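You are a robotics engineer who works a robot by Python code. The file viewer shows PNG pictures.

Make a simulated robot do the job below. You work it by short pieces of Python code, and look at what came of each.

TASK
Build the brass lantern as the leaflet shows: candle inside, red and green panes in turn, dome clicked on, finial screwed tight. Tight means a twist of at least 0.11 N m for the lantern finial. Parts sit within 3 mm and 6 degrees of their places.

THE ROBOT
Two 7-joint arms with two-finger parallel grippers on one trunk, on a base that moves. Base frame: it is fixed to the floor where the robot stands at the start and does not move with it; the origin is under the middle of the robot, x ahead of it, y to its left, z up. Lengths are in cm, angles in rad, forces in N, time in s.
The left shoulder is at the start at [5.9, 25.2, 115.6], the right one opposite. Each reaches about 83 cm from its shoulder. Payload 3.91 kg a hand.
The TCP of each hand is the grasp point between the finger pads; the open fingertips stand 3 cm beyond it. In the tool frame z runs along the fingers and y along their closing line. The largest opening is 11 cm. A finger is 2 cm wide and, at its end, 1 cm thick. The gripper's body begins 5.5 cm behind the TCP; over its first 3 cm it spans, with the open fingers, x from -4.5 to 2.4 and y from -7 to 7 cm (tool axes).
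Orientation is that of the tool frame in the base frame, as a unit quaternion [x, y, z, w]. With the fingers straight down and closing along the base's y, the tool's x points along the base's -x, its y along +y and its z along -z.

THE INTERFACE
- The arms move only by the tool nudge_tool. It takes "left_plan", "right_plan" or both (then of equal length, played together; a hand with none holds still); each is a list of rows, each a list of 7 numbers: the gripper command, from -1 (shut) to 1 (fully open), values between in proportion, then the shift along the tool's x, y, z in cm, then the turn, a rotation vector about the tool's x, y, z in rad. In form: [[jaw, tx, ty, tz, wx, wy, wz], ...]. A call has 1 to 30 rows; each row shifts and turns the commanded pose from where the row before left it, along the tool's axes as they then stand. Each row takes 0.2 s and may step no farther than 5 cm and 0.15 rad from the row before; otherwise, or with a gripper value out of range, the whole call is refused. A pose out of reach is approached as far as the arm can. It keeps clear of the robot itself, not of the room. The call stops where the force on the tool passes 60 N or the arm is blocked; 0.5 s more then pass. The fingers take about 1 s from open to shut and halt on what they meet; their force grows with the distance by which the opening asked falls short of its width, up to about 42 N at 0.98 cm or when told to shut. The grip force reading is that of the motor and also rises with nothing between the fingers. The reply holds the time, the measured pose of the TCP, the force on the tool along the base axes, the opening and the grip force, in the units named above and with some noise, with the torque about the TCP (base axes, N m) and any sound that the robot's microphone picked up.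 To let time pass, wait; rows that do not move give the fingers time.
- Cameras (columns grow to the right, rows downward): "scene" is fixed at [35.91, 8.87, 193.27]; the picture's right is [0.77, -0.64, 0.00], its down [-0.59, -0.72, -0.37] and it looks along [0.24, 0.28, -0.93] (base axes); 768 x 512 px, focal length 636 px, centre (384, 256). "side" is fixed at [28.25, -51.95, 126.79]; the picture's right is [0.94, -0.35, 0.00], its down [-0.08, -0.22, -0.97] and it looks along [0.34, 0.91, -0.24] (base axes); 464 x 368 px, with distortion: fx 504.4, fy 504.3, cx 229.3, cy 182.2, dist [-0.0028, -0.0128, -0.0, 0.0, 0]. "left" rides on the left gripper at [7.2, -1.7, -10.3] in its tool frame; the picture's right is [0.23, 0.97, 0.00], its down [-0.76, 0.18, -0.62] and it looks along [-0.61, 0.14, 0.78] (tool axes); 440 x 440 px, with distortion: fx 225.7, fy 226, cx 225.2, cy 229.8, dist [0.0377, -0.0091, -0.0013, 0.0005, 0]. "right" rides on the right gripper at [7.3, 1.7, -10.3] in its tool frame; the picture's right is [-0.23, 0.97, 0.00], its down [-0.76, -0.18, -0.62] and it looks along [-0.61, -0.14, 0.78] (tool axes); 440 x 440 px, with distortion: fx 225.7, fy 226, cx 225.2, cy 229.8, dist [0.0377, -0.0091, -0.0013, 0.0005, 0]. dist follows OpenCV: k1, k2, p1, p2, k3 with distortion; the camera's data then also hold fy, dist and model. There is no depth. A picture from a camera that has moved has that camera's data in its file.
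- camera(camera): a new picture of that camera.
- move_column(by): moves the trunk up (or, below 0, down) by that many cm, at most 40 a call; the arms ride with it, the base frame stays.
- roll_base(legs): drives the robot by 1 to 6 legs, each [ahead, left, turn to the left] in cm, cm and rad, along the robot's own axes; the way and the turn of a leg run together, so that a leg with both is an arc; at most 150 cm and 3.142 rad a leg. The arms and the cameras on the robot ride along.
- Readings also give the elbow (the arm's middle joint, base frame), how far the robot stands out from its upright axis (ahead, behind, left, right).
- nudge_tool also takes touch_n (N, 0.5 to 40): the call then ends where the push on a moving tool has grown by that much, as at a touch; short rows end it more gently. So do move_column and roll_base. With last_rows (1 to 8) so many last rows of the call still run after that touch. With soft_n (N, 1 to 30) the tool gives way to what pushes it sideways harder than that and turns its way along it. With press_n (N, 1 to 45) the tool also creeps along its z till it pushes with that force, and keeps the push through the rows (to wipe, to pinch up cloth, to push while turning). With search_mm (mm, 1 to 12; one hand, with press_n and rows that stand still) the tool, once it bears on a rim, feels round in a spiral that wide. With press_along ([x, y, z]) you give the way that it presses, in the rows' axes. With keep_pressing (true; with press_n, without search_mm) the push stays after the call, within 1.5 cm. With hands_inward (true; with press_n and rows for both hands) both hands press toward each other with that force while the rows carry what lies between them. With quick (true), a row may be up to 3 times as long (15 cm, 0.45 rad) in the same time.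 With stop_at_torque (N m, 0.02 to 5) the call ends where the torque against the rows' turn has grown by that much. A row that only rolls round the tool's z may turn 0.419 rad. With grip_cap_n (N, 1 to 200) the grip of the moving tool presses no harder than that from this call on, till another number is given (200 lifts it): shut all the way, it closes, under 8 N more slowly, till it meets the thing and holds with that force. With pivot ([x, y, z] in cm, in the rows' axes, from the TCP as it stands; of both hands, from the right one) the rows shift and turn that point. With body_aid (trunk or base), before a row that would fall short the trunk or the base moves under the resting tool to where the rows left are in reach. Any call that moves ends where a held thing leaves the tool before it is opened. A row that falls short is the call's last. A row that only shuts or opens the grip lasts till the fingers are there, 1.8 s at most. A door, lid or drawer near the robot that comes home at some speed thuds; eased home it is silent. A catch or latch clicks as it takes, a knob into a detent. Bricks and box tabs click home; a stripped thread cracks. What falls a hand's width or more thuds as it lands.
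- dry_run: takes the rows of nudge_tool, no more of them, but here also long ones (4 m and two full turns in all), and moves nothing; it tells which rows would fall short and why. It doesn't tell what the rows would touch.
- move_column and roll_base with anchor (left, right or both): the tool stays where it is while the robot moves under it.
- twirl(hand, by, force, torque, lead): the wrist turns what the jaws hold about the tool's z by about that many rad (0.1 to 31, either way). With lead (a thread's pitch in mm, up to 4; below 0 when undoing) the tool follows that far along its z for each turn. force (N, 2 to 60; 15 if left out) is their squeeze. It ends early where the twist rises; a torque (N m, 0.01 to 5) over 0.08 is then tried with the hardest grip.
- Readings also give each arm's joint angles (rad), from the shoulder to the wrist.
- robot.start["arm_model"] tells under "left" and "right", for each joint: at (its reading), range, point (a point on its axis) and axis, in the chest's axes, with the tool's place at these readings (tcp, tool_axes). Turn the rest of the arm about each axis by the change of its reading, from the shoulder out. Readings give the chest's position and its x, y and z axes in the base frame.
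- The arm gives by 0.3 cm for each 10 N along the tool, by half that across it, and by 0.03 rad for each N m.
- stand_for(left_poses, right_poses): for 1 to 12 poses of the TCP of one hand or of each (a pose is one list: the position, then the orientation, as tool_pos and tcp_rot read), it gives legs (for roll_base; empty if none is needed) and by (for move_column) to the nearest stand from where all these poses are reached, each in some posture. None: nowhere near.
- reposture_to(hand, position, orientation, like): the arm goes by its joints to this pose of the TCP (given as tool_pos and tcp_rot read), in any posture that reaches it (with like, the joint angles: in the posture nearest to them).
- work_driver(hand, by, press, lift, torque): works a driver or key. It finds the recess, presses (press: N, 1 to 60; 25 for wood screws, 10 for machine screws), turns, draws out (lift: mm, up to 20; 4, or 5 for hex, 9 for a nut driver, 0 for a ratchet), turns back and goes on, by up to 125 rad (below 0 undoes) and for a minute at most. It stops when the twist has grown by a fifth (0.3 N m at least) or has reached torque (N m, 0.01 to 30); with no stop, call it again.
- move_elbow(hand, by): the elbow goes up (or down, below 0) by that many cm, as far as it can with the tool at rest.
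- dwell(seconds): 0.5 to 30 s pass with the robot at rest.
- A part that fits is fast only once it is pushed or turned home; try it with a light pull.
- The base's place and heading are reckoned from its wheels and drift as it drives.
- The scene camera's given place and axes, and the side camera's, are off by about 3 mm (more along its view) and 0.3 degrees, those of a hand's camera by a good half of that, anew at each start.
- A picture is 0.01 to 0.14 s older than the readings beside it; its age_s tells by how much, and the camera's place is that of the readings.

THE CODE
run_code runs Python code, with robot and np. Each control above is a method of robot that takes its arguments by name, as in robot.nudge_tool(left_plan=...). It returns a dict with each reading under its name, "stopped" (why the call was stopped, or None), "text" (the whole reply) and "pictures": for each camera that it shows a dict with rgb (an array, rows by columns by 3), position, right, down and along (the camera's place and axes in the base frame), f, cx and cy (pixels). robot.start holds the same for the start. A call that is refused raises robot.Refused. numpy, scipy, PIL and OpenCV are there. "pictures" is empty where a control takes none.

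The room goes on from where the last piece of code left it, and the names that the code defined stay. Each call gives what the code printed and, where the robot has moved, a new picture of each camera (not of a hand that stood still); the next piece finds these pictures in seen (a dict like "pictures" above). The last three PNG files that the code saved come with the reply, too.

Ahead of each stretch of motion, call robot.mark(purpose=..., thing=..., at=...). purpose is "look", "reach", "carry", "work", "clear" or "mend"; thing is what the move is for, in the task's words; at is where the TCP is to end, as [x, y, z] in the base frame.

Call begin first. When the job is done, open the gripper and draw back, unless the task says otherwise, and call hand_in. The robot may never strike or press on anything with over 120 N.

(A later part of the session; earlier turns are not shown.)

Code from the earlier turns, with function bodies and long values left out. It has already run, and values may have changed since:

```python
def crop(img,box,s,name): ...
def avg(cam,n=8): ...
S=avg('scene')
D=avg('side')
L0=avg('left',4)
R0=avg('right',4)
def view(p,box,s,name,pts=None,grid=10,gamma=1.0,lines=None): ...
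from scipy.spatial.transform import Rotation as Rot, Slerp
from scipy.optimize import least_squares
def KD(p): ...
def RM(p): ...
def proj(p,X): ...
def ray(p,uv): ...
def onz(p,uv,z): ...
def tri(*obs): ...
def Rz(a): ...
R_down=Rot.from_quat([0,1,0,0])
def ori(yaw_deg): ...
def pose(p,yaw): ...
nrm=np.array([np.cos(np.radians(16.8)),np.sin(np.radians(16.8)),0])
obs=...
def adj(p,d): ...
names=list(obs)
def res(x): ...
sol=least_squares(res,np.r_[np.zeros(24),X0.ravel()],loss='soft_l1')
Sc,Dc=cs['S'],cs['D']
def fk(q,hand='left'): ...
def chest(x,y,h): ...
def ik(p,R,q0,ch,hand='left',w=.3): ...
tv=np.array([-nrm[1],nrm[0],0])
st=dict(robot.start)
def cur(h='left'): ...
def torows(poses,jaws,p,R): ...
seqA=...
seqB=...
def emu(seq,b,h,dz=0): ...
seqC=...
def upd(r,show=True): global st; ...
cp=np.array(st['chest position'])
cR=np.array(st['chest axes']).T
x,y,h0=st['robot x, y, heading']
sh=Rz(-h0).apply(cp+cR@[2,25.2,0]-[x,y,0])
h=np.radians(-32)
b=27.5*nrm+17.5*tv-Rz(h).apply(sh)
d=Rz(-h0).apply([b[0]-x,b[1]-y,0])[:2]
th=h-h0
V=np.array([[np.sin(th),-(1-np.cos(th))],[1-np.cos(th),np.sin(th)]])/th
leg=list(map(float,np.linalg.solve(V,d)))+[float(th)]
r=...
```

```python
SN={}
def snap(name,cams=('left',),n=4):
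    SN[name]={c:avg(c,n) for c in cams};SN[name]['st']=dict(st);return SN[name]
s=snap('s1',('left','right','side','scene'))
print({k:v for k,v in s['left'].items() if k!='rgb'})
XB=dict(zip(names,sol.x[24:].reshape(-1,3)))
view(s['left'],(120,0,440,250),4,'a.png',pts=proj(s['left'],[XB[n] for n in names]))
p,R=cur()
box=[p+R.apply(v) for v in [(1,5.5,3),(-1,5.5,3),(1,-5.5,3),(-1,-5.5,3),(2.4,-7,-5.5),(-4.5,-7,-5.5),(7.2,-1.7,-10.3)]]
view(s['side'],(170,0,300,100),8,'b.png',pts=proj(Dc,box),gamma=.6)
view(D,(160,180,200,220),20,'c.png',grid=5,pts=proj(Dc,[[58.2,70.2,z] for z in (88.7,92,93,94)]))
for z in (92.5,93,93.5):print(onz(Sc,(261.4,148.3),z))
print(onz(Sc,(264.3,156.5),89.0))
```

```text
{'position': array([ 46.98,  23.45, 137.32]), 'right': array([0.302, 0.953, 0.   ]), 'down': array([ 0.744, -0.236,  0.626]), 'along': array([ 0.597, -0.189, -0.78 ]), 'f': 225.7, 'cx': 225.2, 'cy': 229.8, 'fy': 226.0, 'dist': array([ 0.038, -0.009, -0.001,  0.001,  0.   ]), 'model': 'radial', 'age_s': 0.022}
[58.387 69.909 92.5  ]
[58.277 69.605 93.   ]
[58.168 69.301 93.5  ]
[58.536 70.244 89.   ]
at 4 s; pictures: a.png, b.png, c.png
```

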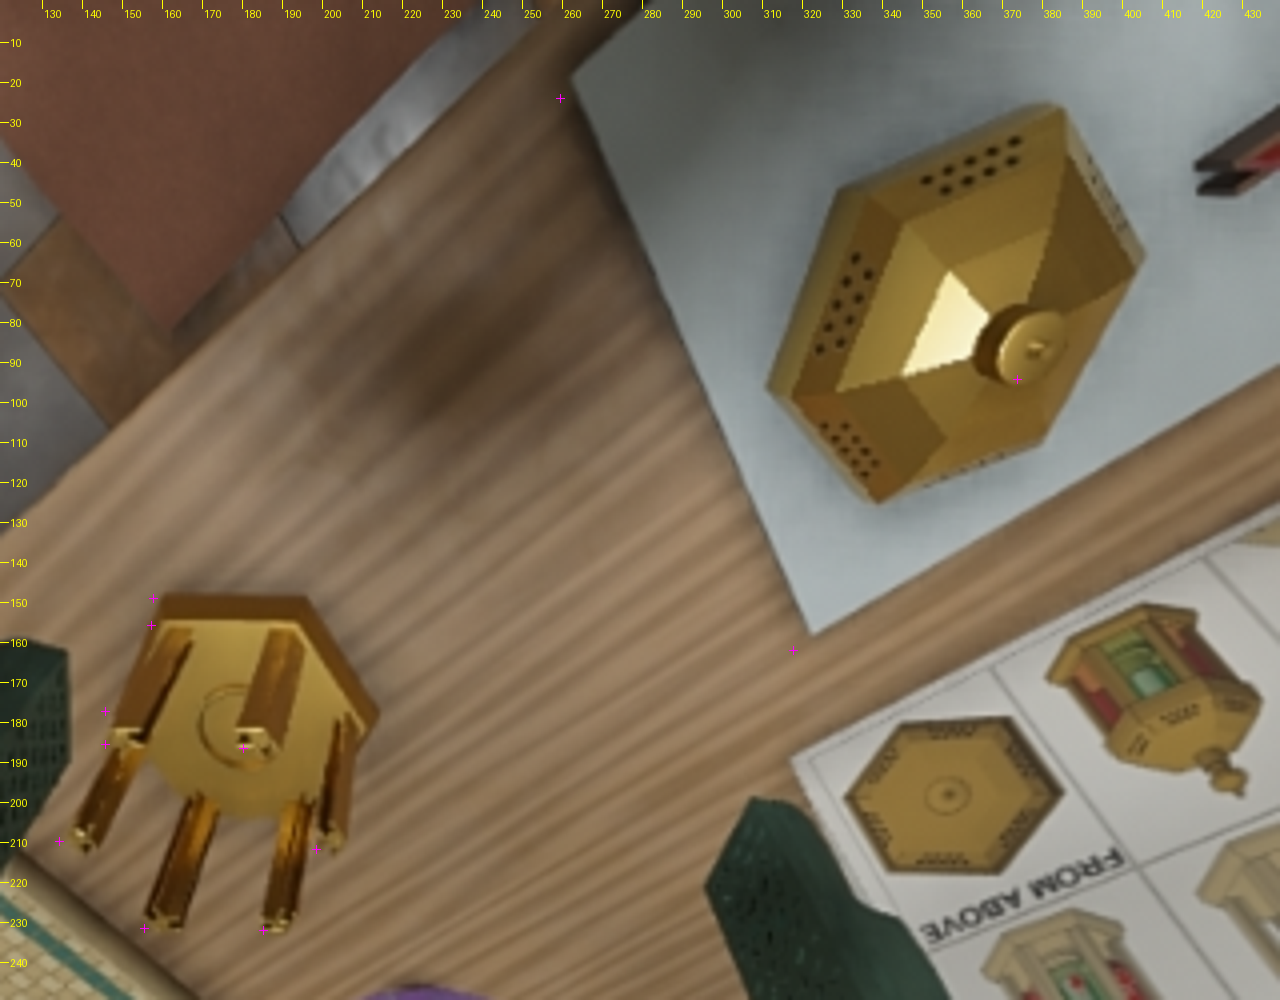

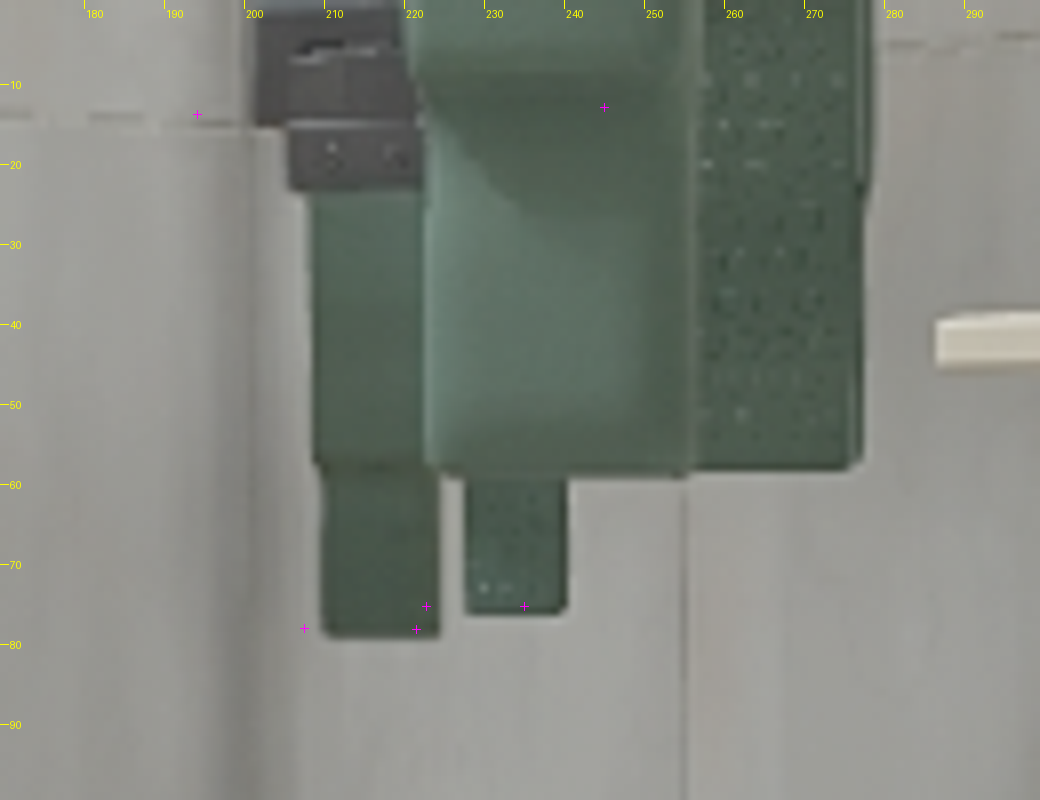

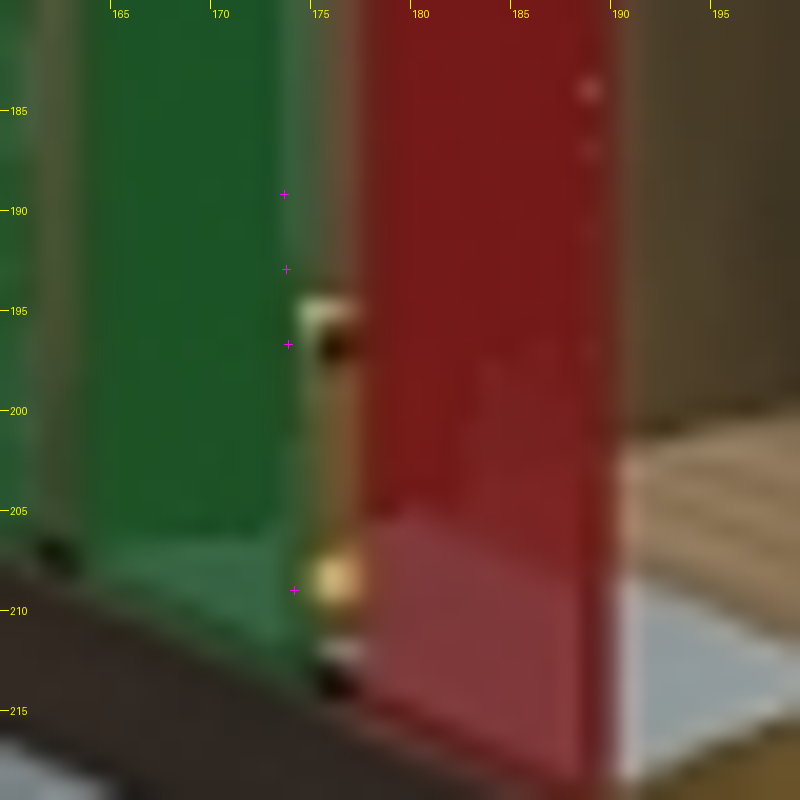

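```python
def adjc(p,d):
    q=dict(p);M0=RM(p);M=Rot.from_rotvec(d[3:6]).as_matrix().T@M0
    q['position']=p['position']+M0.T@d[:3];q['right'],q['down'],q['along']=M;return q
PIV=np.array([55,30,0.])
def planar(p,o):
    q=dict(p);R=Rz(o[2]);q['position']=R.apply(p['position']-PIV)+PIV+[o[0],o[1],0];q['right'],q['down'],q['along']=R.apply(RM(p));return q
CAM={'S':S,'D':D,'L':L0,'R':R0,'s1':SN['s1']['left']}
for n,uv in {'matSE':(262.5,18.5),'matNE':(322.3,158.3),'stud':(379.5,87.3),'bc4':(160,148),'bc5':(195.7,148.3),'bt5':(192.7,154.5),'p4':(150,183.3),'p5':(183.7,184),'p6':(201.7,209.3),'p1':(188.5,230.3),'p2':(159.5,230),'p3':(139.5,209)}.items(): obs[n]['s1']=uv
TOBS=[] # (cam, world point from tool, uv)
p,R=cur()
for v,uv in [((1,-5.8,3),(209.6,79.2)),((-1,-5.8,3),(224.3,79.2)),((1,5.5,3),(227.5,76.4)),((-1,5.5,3),(240.4,76.4))]: TOBS.append(('D',p+R.apply(v),uv))
def BA(verbose=True):
    global CC,XB,dL,xBA
    names=[n for n in obs if len(obs[n])>1];hs=[k for k in CAM if k not in('S','D','L','R')]
    def cams(x):
        o=x[24:27];c={k:planar(adjc(CAM[k],x[6*i:6*i+6]),o) for i,k in enumerate('SDLR')}
        for i,k in enumerate(hs): c[k]=adjc(CAM[k],x[12:18]+x[27+6*i:33+6*i])
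        return c
    n0=27+6*len(hs)
    X0=np.array([tri(*[(CAM[k],v) for k,v in obs[n].items()])[0] for n in names])
    def res(x):
        c=cams(x);X=x[n0:].reshape(-1,3);r=[]
        for k in c:
            ii=[i for i,n in enumerate(names) if k in obs[n]]
            if ii: r+=list(((proj(c[k],X[ii])-np.array([obs[names[i]][k] for i in ii]))/.45).ravel())
        for k,Xw,uv in TOBS: r+=list((proj(c[k],Xw)[0]-uv)/.8)
        for i in range(4):
            s=1 if i<2 else .6
            r+=list(x[6*i:6*i+3]/(np.array([.25,.25,.4])*s))+list(x[6*i+3:6*i+6]/(.004*s))
        r+=list(x[24:27]/[2,2,.03])
        r+=list((x[27:n0].reshape(-1,6)/[.04,.04,.04,.0012,.0012,.0012]).ravel())
        return np.array(r)
    so=least_squares(res,np.r_[np.zeros(n0),X0.ravel()],loss='soft_l1',x_scale='jac');x=so.x;xBA=x
    CC=cams(x);XB=dict(zip(names,x[n0:].reshape(-1,3)));dL=x[12:18].copy()
    print('S',x[:6],'D',x[6:12],'\nL',dL[:3],np.degrees(dL[3:]),'odo',x[24:26],np.degrees(x[26]),'cost',so.cost)
    if verbose:
        for n in names: print(n,XB[n],' '.join(k+str((proj(CC[k],XB[n])[0]-v).round(1)) for k,v in obs[n].items()))
BA()
print('cup',onz(CC['S'],(261.4,148.3),92.2))
def jaw(w): return float(np.clip(w/11*2-1,-1,1))
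def path(way,j,vmax=4.0,wmax=.13,rnd=4.0,start=None,h='left'):
    # way: list of (pos,Rot); corners rounded, eased at both ends
    p0,R0_=start or cur(h);P=np.array([p0]+[w[0] for w in way],float);Rs=Rot.concatenate([R0_]+[w[1] for w in way])
    seg=[max(np.linalg.norm(P[i+1]-P[i]),(Rs[i].inv()*Rs[i+1]).magnitude()*vmax/wmax,1e-3) for i in range(len(way))]
    s=np.r_[0,np.cumsum(seg)];Lt=s[-1];sl=Slerp(s,Rs)
    lin=lambda u:np.array([np.interp(u,s,P[:,k]) for k in range(3)])
    def at(u):
        for i in range(1,len(way)):
            r=min(rnd,seg[i-1]/2,seg[i]/2)
            if abs(u-s[i])<r:
                t=(u-s[i]+r)/(2*r);return (1-t)**2*lin(s[i]-r)+2*t*(1-t)*P[i]+t*t*lin(s[i]+r)
        return lin(u)
    for n in range(1,200):
        w=np.minimum(1,np.minimum(np.arange(1,n+1),np.arange(n,0,-1))/2.5)
        if w.sum()*vmax>=Lt:break
    us=np.minimum(np.cumsum(w)/w.sum()*Lt,Lt)
    return torows([(at(u),sl(u)) for u in us],[j]*n,p0,R0_)
def go(way,j,vmax=4.0,wmax=.13,rnd=4.0,check=True,**kw):
    rows=path(way,j,vmax,wmax,rnd)
    assert len(rows)<=30,len(rows)
    if check:
        t=robot.dry_run(left_plan=rows)['text']
        assert t.startswith('every'),t
    r=upd(robot.nudge_tool(left_plan=rows,**kw))
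    ex=[l for l in r['text'].split('\n') if not l.startswith(('left_','right_','t:','trunk','robot x','stands','chest'))]
    if ex:print(ex)
    return r
```

```text
S [ 0.56   0.073  0.906  0.001 -0.002 -0.002] D [ 0.017  0.117  0.029  0.004 -0.003  0.002] 
L [ 0.003  0.041 -0.622] [-0.026 -0.165  0.002] odo [-0.277  1.092] 1.1519190399140857 cost 709.729140750078
matSE [45.745 29.924 89.271] S[-0.3  1.1] D[-0.2 -0.7] L[0.2 0. ] R[-0.6 -0.2] s1[0.7 1.5]
matSW [33.758 67.482 89.538] D[-0.4  0.1] L[-0.1  0.3]
matNE [71.23  38.176 89.087] S[0.8 0.2] D[-0.1  0. ] R[-0.   0.3] s1[ 1.3 -0.6]
stud [58.141 43.245 98.901] S[0.4 0.6] D[-0.4  0.3] L[0.  0.3] s1[0.5 0.1]
candle [45.771 44.477 95.998] S[-0.   0.1] D[ 0.2 -0.1] L[ 0.1 -0.1]
finial [44.923 40.248 94.12 ] S[0.2 0.3] D[ 0.5 -0.4] L[ 0.6 -0.5]
r1a [ 40.628  67.796 101.347] S[-0.6 -0.1] D[ 0.1 -0. ] L[-0.4 -0. ]
g1b [ 46.204  50.697 101.472] S[-0.3 -0.2] D[ 0.1 -0. ] L[-0.3 -0.2]
g2a [ 51.052  71.102 101.349] S[-0.1  0.1] D[ 0.2 -0. ]
r2b [ 56.66   54.097 101.246] S[ 0.2 -0.2] D[-0.2 -0.1] L[-0.  -0.2]
bc5 [59.007  5.766 88.225] S[-0.3 -0.3] D[ 0.6 -0. ] R[ 0.1 -0.3] s1[-30.6  -0.1]
bc4 [64.075  0.15  88.162] S[-1.1 -0.6] D[0.1 0. ] R[-0.3 -0.3] s1[-6.3 28.1]
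bt5 [59.613  5.916 90.509] S[ 0.1 -0.5] D[0. 0.] R[ 0.2 -0.6] s1[-27.9   0.1]
p1 [ 68.223  12.779 102.045] S[1.2 0.4] D[-0.2 -0. ] R[0.1 0.3] s1[ 17.5 -20.9]
p2 [ 72.029   8.49  102.017] S[-0.1  0.7] D[ 0.5 -0.3] s1[33.4 -0.4]
p3 [ 70.257   2.878 101.934] S[0.  0.6] D[-0.2  0.1] s1[24.5 20.4]
p4 [ 64.52    1.634 101.846] S[-0.4 -0.1] D[0.1 0.2] R[ 0.4 -0. ] s1[-6.  24.7]
p5 [ 60.746   6.132 101.735] S[ 0.1 -1.5] D[-0.2  0.2] R[0. 0.] s1[-28.  -0.]
p6 [ 62.601  11.775 101.863] S[ 0.7 -1.4] D[-0.3  0.2] R[0.2 0.4] s1[-12.3 -24.5]
cup [56.988 70.972 92.2  ]
at 4 s; pictures: none, as the robot has not moved
```

```python
del obs['bc4']['s1']
for n,uv in {'bc5':(160,148),'bt5':(161,154.5),'p5':(150,183.3),'p6':(183.7,184),'p1':(201.7,209.3),'p2':(188.5,230.3),'p3':(159.5,230),'p4':(139.5,209)}.items(): obs[n]['s1']=uv
BA()
cup=onz(CC['S'],(261.4,148.3),92.2);print('cup',cup)
assert abs(cup[0]-57.8)<1.5 and abs(cup[1]-70.7)<1.5
robot.mark(purpose='reach',thing='candle cup',at=[cup[0],cup[1],94.3])
r=go([([cup[0],cup[1]-3,112],ori(17.5)),([cup[0],cup[1],106],ori(17.5))],jaw(5))
s=snap('s2');view(s['left'],(0,0,440,300),3,'a.png',pts=proj(adjc(s['left'],dL),list(XB.values())+[cup]),grid=20)
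```

```text
S [ 0.297  0.022  0.433  0.003  0.002 -0.   ] D [ 0.025 -0.188  0.039 -0.    -0.002 -0.002] 
L [ 0.096  0.046 -0.114] [-0.036  0.013  0.003] odo [-0.391  0.778] 0.868717228718518 cost 26.40889097282857
matSE [45.898 29.938 88.873] S[-0.4 -0.1] D[-0.1 -0. ] L[ 0.1 -0. ] R[-0.   0.2] s1[-0.2  0.1]
matSW [34.06  67.655 89.064] D[-0.3  0.1] L[-0.   0.2]
matNE [71.484 37.977 88.872] S[ 0.2 -0.1] D[-0.1  0.1] R[0.3 0.1] s1[-0.2 -0.1]
stud [58.379 43.223 98.65 ] S[0.1 0. ] D[-0.3  0.4] L[-0.   0.9] s1[ 0. -0.]
candle [45.917 44.451 95.724] S[-0. -0.] D[ 0.1 -0. ] L[-0.  -0.1]
finial [45.037 40.2   93.846] S[0.2 0. ] D[ 0.3 -0.3] L[ 0.2 -0.6]
r1a [ 40.94   67.963 100.943] S[-0.1  0.1] D[ 0.3 -0. ] L[0.1 0. ]
g1b [ 46.378  50.69  101.197] S[-0.2 -0.1] D[ 0.1 -0. ] L[-0.2 -0.1]
g2a [ 51.43   71.333 100.941] S[-0.2  0.1] D[ 0.3 -0. ]
r2b [ 56.925  54.082 100.935] S[ 0.1 -0. ] D[-0.2  0. ] L[0.  0.1]
bc5 [58.858  5.245 88.379] S[0.  0.2] D[ 0.3 -0.2] R[-0.2 -0.2] s1[ 0.5 -0.3]
bc4 [63.92  -0.443 88.372] S[-0.5 -0.1] D[ 0.2 -0. ] R[-0.6  0.1]
bt5 [59.528  5.44  90.606] S[ 0.5 -0.5] D[ 0. -0.] R[ 0.1 -0.4] s1[-0.5 -0.2]
p1 [ 68.113  12.349 102.087] S[0.7 0.6] D[-0.5  0.1] R[ 0.3 -0. ] s1[0.5 0.3]
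p2 [ 71.957   8.016 102.099] S[-0.4  0.6] D[ 0.7 -0.2] s1[0.5 0. ]
p3 [ 70.17    2.412 102.071] S[-0.1  0.1] D[0. 0.] s1[0.1 0.2]
p4 [ 64.377   1.133 102.017] S[-0.2 -0.1] D[0.3 0.1] R[0.4 0.3] s1[-1.  -0.6]
p5 [ 60.525   5.616 101.884] S[ 0.1 -0.7] D[-0.5  0.1] R[-0.3 -0.1] s1[-0.2  0.3]
p6 [ 62.321  11.229 102.026] S[ 0.4 -0. ] D[-1.2  0. ] R[-0.2 -0.1] s1[0.2 0.2]
cup [57.358 70.856 92.2  ]
stop None | pos [ 57.39  70.99 105.95] ypr [17.49  0.13 -0.1 ] F [0.1, -1.1, -0.9] T [0.0, 0.0, 0.01] open 4.99 gf 0.1 q [1.15, 1.948, -1.349, 1.009, 1.981, -1.374, -0.112]
["left joints allow a turn about the tool's z of: [2.793, -3.316]"]
at 7 s; pictures: scene, left, side, a.png
```

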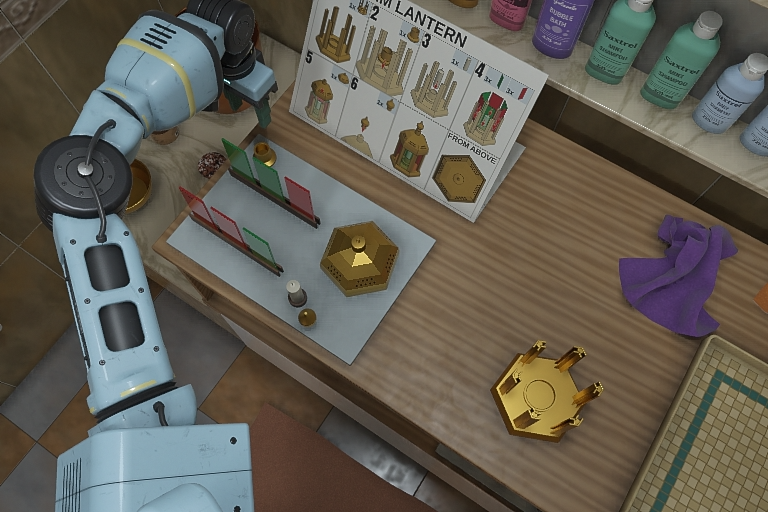

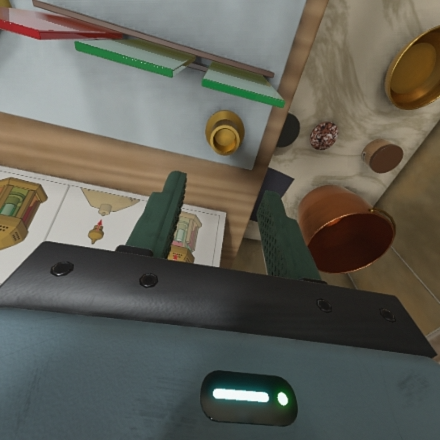

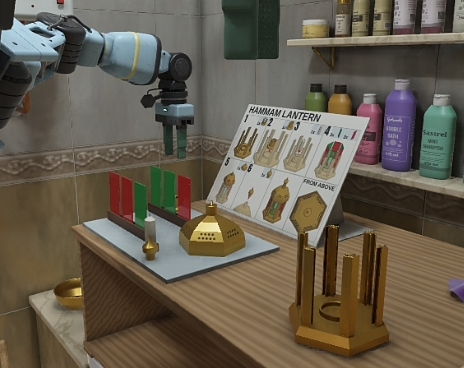

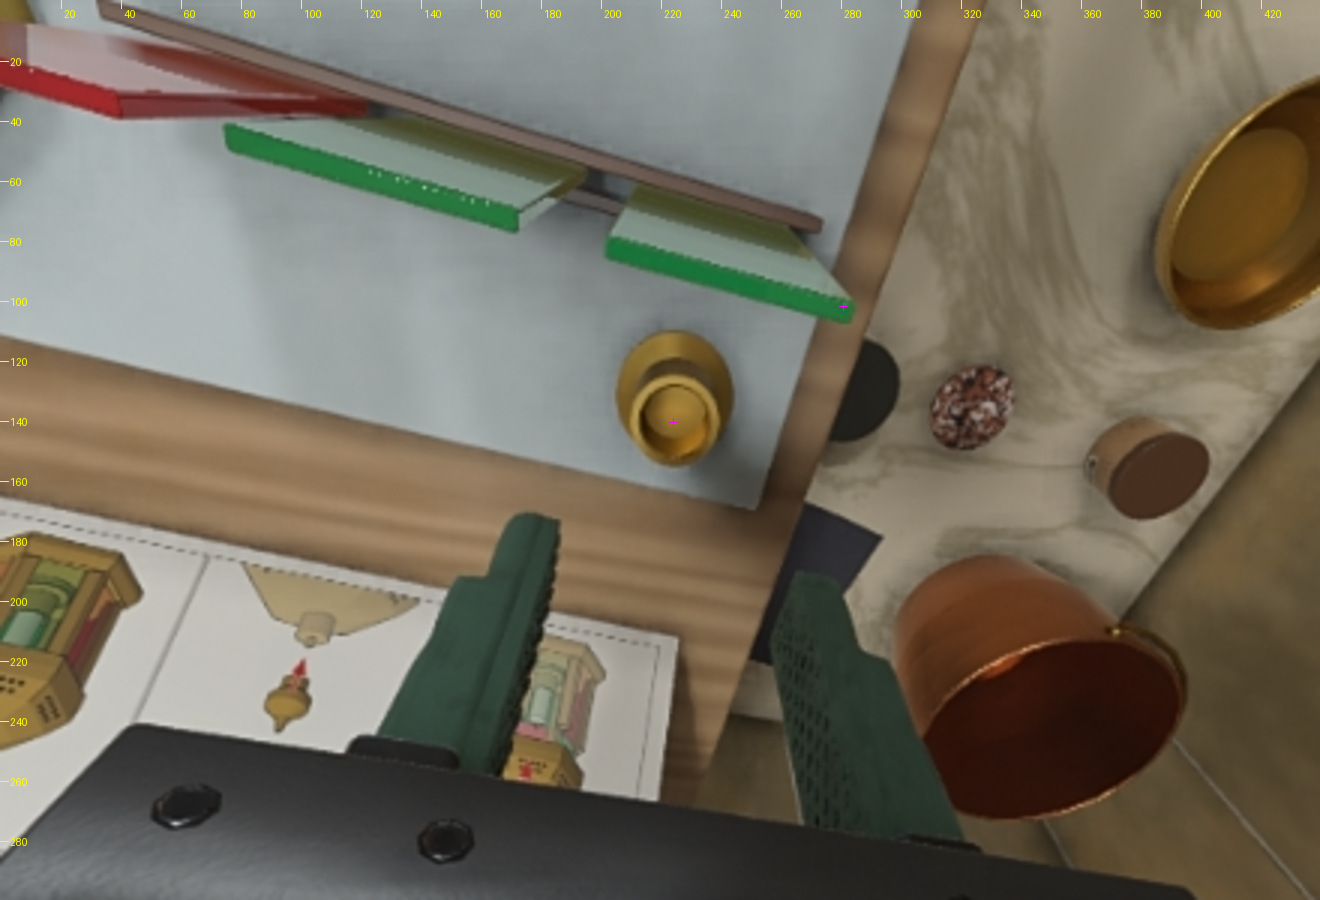

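```python
s=snap('s2',('left','side','scene'));CAM['s2']=s['left']
for n,o in {'matNW':{'S':(258.3,133.2),'s2':(251.5,169)},'cup':{'S':(261.4,148.3),'s2':(224.3,139.5)},
 'g2b':{'S':(244.5,151.8),'D':(160.7,167.7),'s2':(202,81.5)},'g3a':{'S':(252.7,157.2),'D':(163.3,169.3),'s2':(172,72.7)},'g3b':{'S':(276.2,171.2),'D':(174.7,172.8),'s2':(74.5,44.7)},'r2a':{'S':(284.3,176.6),'D':(177.5,174.3),'s2':(39,34.7)}}.items(): obs[n]=o
obs['g2a']['s2']=(283.3,103.5);obs['matSW']['S']=(166,240.5)
BA()
p,R=cur()
box=[p+R.apply(v) for v in [(1,2.5,3),(-1,2.5,3),(1,-2.5,3),(-1,-2.5,3),(2.4,-7,-5.5),(-4.5,-7,-5.5),(7.2,-1.7,-10.3)]]
view(s['side'],(130,70,210,180),10,'b.png',pts=proj(CC['D'],box),gamma=.6)
def circ(c,r,z=None,n=40):
    a=np.linspace(0,2*np.pi,n+1);return np.c_[c[0]+r*np.cos(a),c[1]+r*np.sin(a),np.full(n+1,c[2] if z is None else z)]
c=XB['cup']
view(s['left'],(160,95,290,225),8,'a.png',lines=[proj(CC['s2'],x) for x in (circ(c,1.35),circ(c,1.05),circ(c,2.0,89.1))],pts=proj(CC['s2'],box[:4]))
view(s['scene'],(150,60,300,260),5,'c.png',pts=proj(CC['S'],box),gamma=.7)
```

```text
S [ 0.276 -0.002  0.291  0.003  0.002 -0.   ] D [ 0.052 -0.189 -0.079 -0.001 -0.002 -0.002] 
L [ 0.114  0.027 -0.155] [-0.053  0.072  0.017] odo [-0.429  0.839] 0.9324739324263569 cost 30.169633501273587
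matSE [45.883 30.028 88.786] S[-0.4 -0.1] D[-0.1 -0. ] L[0. 0.] R[-0.   0.2] s1[-0.2  0.1]
matSW [33.972 67.947 88.924] D[-0.4  0.1] L[0.2 0.3] S[0.3 0.1]
matNE [71.522 38.113 88.784] S[ 0.3 -0.1] D[-0.1  0.1] R[0.3 0.1] s1[-0.2 -0.2]
stud [58.381 43.358 98.581] S[0.1 0. ] D[-0.3  0.4] L[-0.   0.9] s1[ 0.  -0.1]
candle [45.883 44.573 95.649] S[-0. -0.] D[ 0.1 -0. ] L[-0.  -0.1]
finial [45.006 40.311 93.77 ] S[0.2 0. ] D[ 0.3 -0.3] L[ 0.2 -0.6]
r1a [ 40.863  68.153 100.878] S[-0.2  0. ] D[ 0.2 -0. ] L[-0.1 -0. ]
g1b [ 46.339  50.829 101.134] S[-0.1 -0.1] D[ 0.1 -0. ] L[-0.2 -0.1]
g2a [ 51.382  71.553 100.853] S[-0.2  0. ] D[0.3 0. ] s2[-0. -0.]
r2b [ 56.907  54.243 100.873] S[ 0.1 -0. ] D[-0.2  0. ] L[0. 0.]
bc5 [58.893  5.294 88.304] S[0.  0.2] D[ 0.3 -0.2] R[-0.2 -0.2] s1[ 0.5 -0.3]
bc4 [63.972 -0.399 88.298] S[-0.6 -0.1] D[ 0.2 -0. ] R[-0.6  0.1]
bt5 [59.563  5.49  90.536] S[ 0.4 -0.5] D[-0.  0.] R[ 0.1 -0.4] s1[-0.5 -0.2]
p1 [ 68.155  12.418 102.04 ] S[0.7 0.6] D[-0.5  0.1] R[ 0.3 -0. ] s1[0.5 0.3]
p2 [ 72.01    8.079 102.053] S[-0.4  0.6] D[ 0.7 -0.2] s1[0.5 0. ]
p3 [ 70.226   2.463 102.027] S[-0.1  0.2] D[0. 0.] s1[0.1 0.2]
p4 [ 64.425   1.178 101.972] S[-0.2 -0.1] D[0.3 0.1] R[0.4 0.3] s1[-0.9 -0.5]
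p5 [ 60.555   5.663 101.841] S[ 0.1 -0.6] D[-0.6  0.1] R[-0.3 -0.1] s1[-0.2  0.3]
p6 [ 62.352  11.292 101.981] S[ 0.4 -0. ] D[-1.2  0. ] R[-0.2 -0.1] s1[0.3 0.2]
matNW [59.46  76.203 88.796] S[ 0. -0.] s2[ 0. -0.]
cup [57.167 70.818 92.462] S[-0.3  0.3] s2[-0.1  0.2]
g2b [ 52.873  66.855 100.956] S[-0.1 -0. ] D[-0.4  0.1] s2[-0.1  0.1]
g3a [ 53.377  65.238 100.853] S[-0.1 -0.1] D[0.4 0.1] s2[-0.  -0.1]
g3b [ 54.879  60.51  100.949] S[0.1 0.1] D[-0.3 -0.1] s2[-0.  0.]
r2a [ 55.391  58.918 100.911] S[ 0.2 -0.2] D[ 0.7 -0.1] s2[ 0.1 -0.1]
at 7 s; pictures: b.png, a.png, c.png
```

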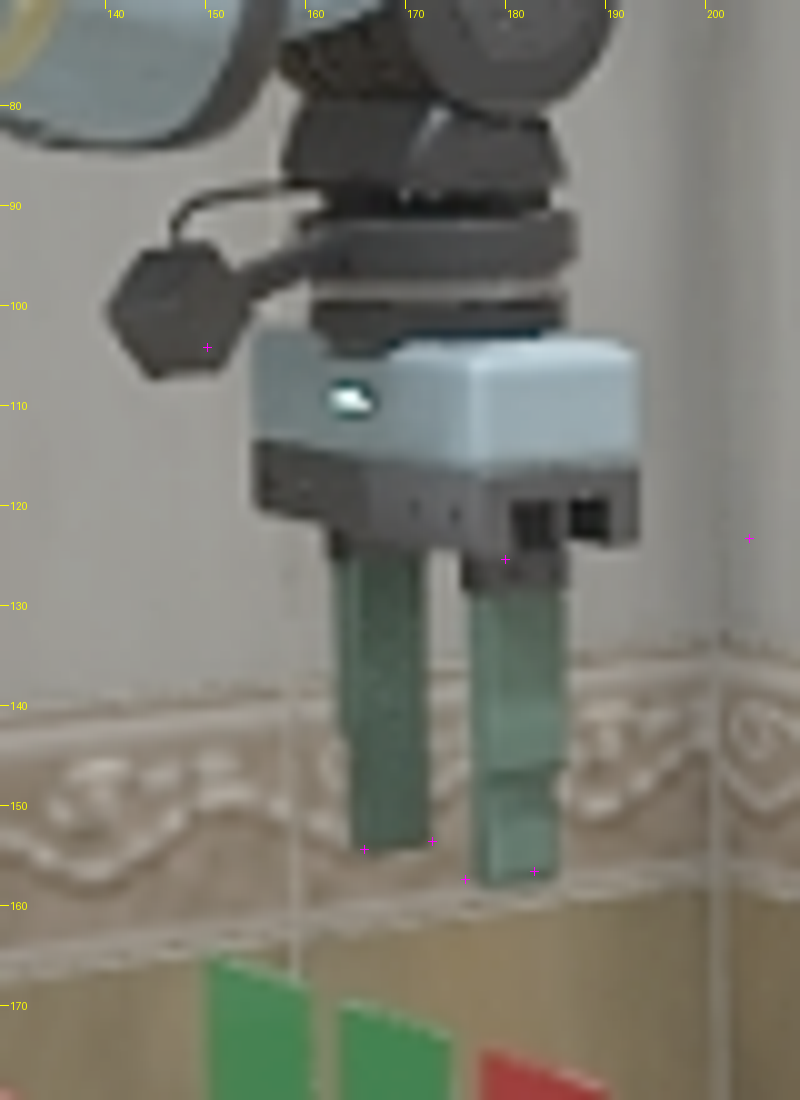

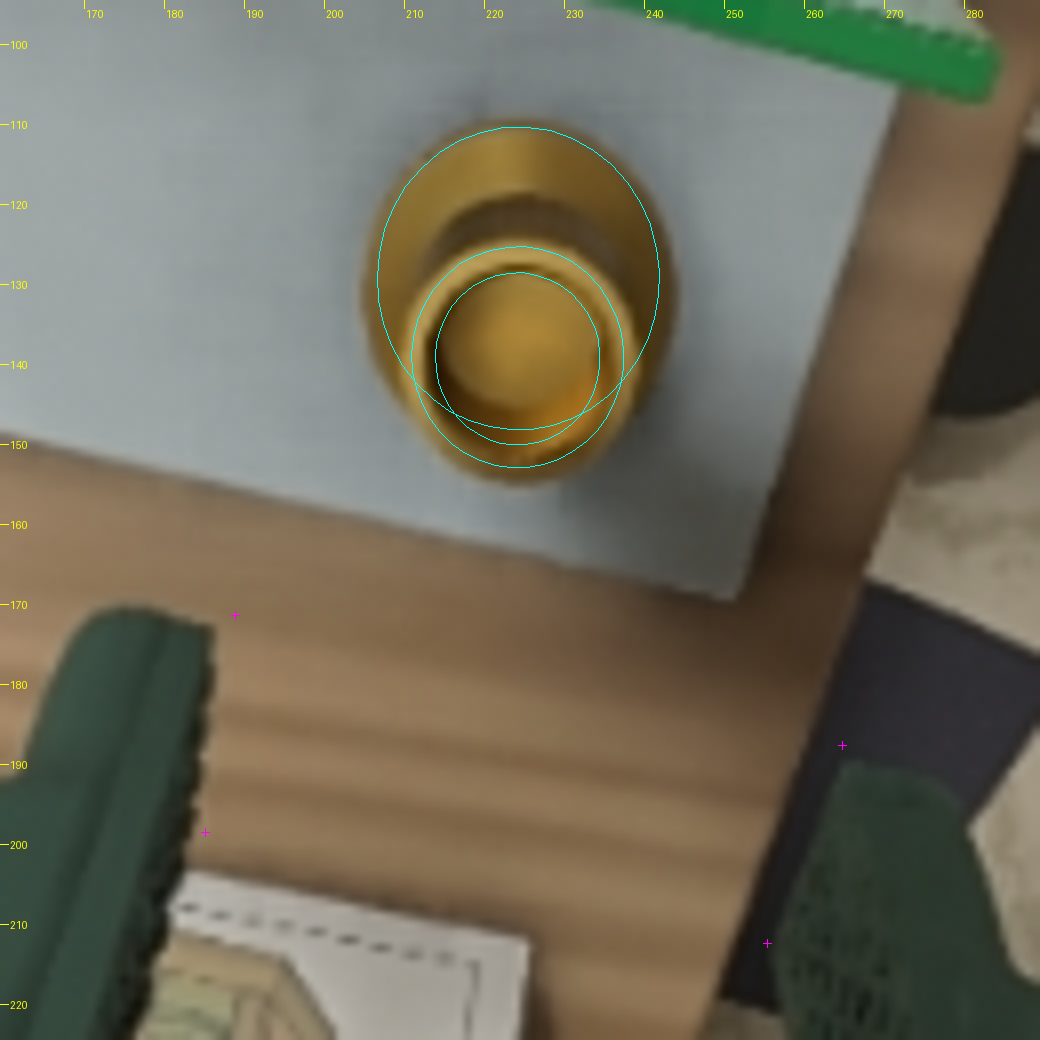

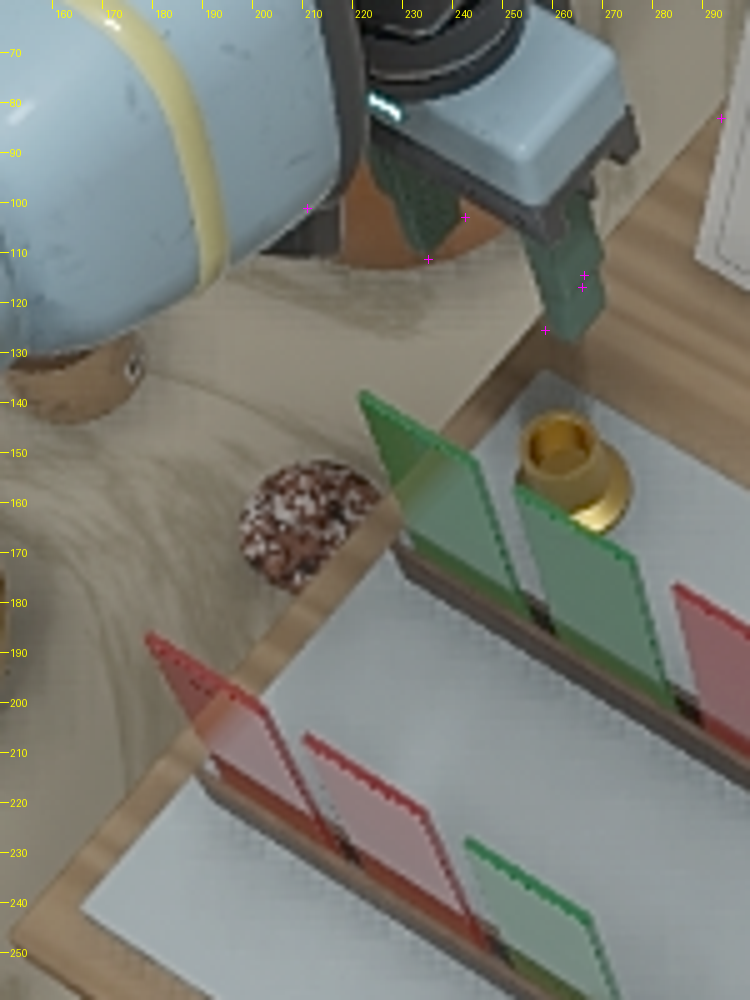

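```python
cup=XB['cup'].copy()
robot.mark(purpose='reach',thing='candle cup',at=[cup[0],cup[1],94.7])
r=go([([cup[0],cup[1],94.7],ori(17.5))],jaw(5),vmax=3)
def grip(j,n=1,**kw):
    return upd(robot.nudge_tool(left_plan=[[j,0,0,0,0,0,0]]*n,**kw))
s=snap('s3',('left',));c=cup;Lc=adjc(s['left'],dL)
view(s['left'],(150,120,300,270),7,'a.png',lines=[proj(Lc,x) for x in (circ(c,1.5),circ(c,1.15),circ(c,2.2,89.0))])
```

```text
stop None | pos [57.41 70.85 94.51] ypr [17.49 -0.13  0.1 ] F [-0.5, 0.3, 0.3] T [-0.04, 0.0, -0.01] open 4.99 gf 0.1 q [1.222, 1.822, -1.717, 0.969, 2.14, -1.093, -0.164]
["left joints allow a turn about the tool's z of: [2.793, -3.316]"]
at 9 s; pictures: scene, left, side, a.png
```

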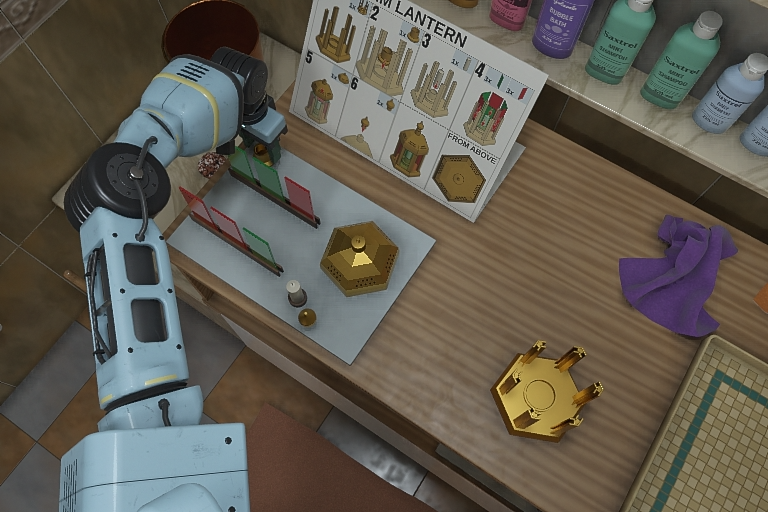

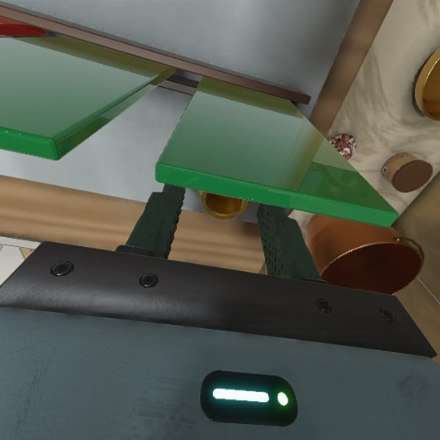

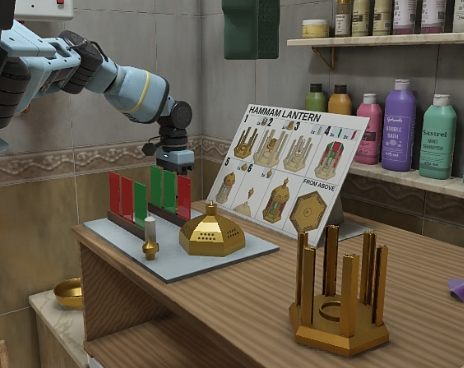

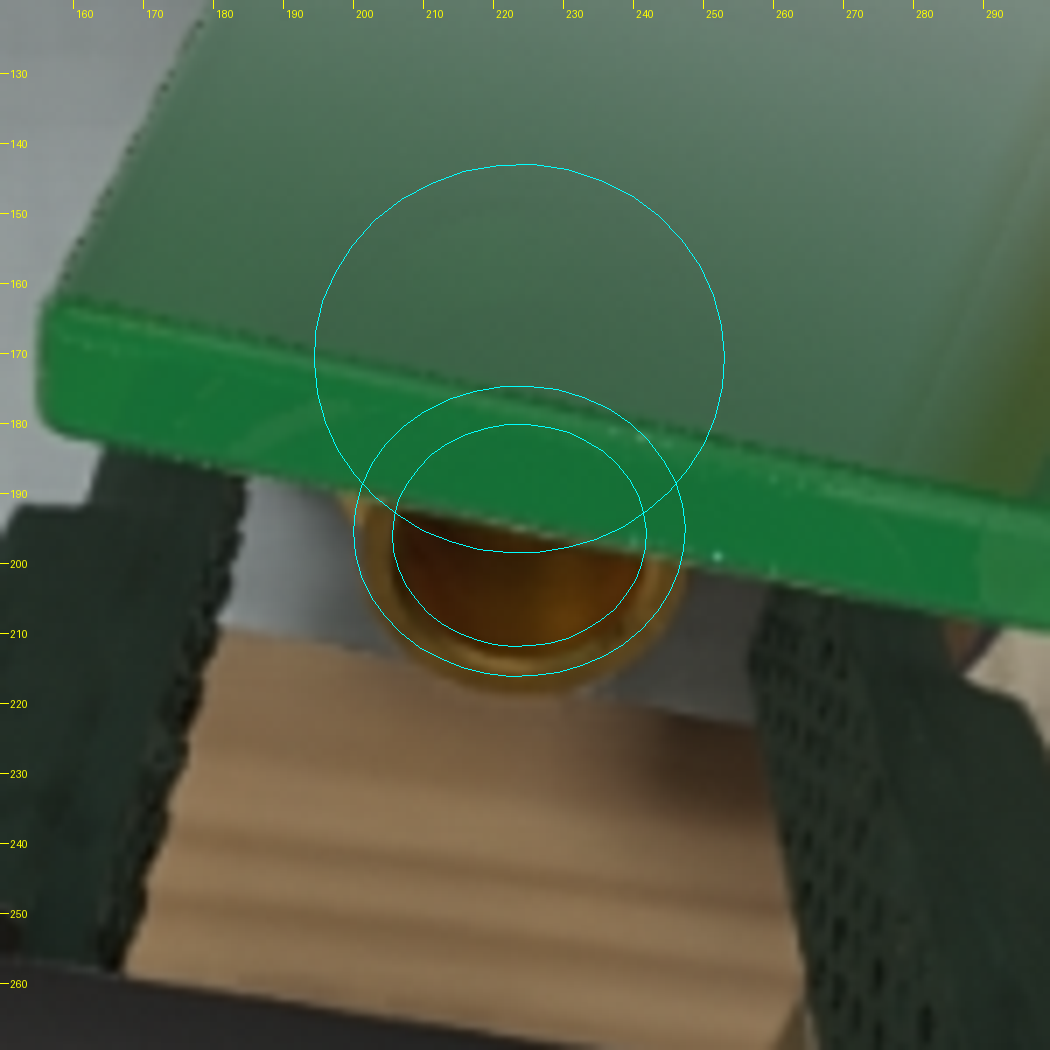

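```python
r=upd(robot.nudge_tool(left_plan=[[jaw(4),0,0,-.15,0,0,0],[-1,0,0,0,0,0,0]],grip_cap_n=25))
assert 2.5<st['left_opening']<3.2
pg,_=cur()
LC=np.mean([XB['p%d'%i] for i in range(1,7)],0);print(LC,pg)
robot.mark(purpose='carry',thing='candle cup',at=[LC[0],LC[1],96.4])
r=go([(pg+[0,0,16],ori(17.5)),([LC[0],LC[1],110],ori(-48.5))],-1,vmax=4.3)
s=snap('s4',('left','side','scene'));Lc=adjc(s['left'],dL)
view(s['left'],(100,20,340,260),5,'a.png',pts=proj(Lc,list(XB.values())))
view(s['side'],(275,130,405,365),5,'b.png',gamma=.7)
```

```text
stop None | pos [57.21 70.8  94.79] ypr [17.49 -0.13  0.1 ] F [0.5, 0.0, 0.0] T [-0.02, 0.02, -0.04] open 2.8 gf 23.7 q [1.218, 1.829, -1.71, 0.977, 2.135, -1.094, -0.159]
[ 66.287   6.849 101.986] [57.21 70.8  94.79]
stop None | pos [ 66.41   6.87 109.84] ypr [-48.41  -0.1    0.05] F [-0.4, 0.8, -1.2] T [-0.01, 0.02, 0.01] open 2.8 gf 23.0 q [1.676, 0.881, -1.218, 1.574, 1.487, -1.82, 0.36]
["left joints allow a turn about the tool's z of: [3.316, -2.618]"]
at 15 s; pictures: scene, left, side, a.png, b.png
```

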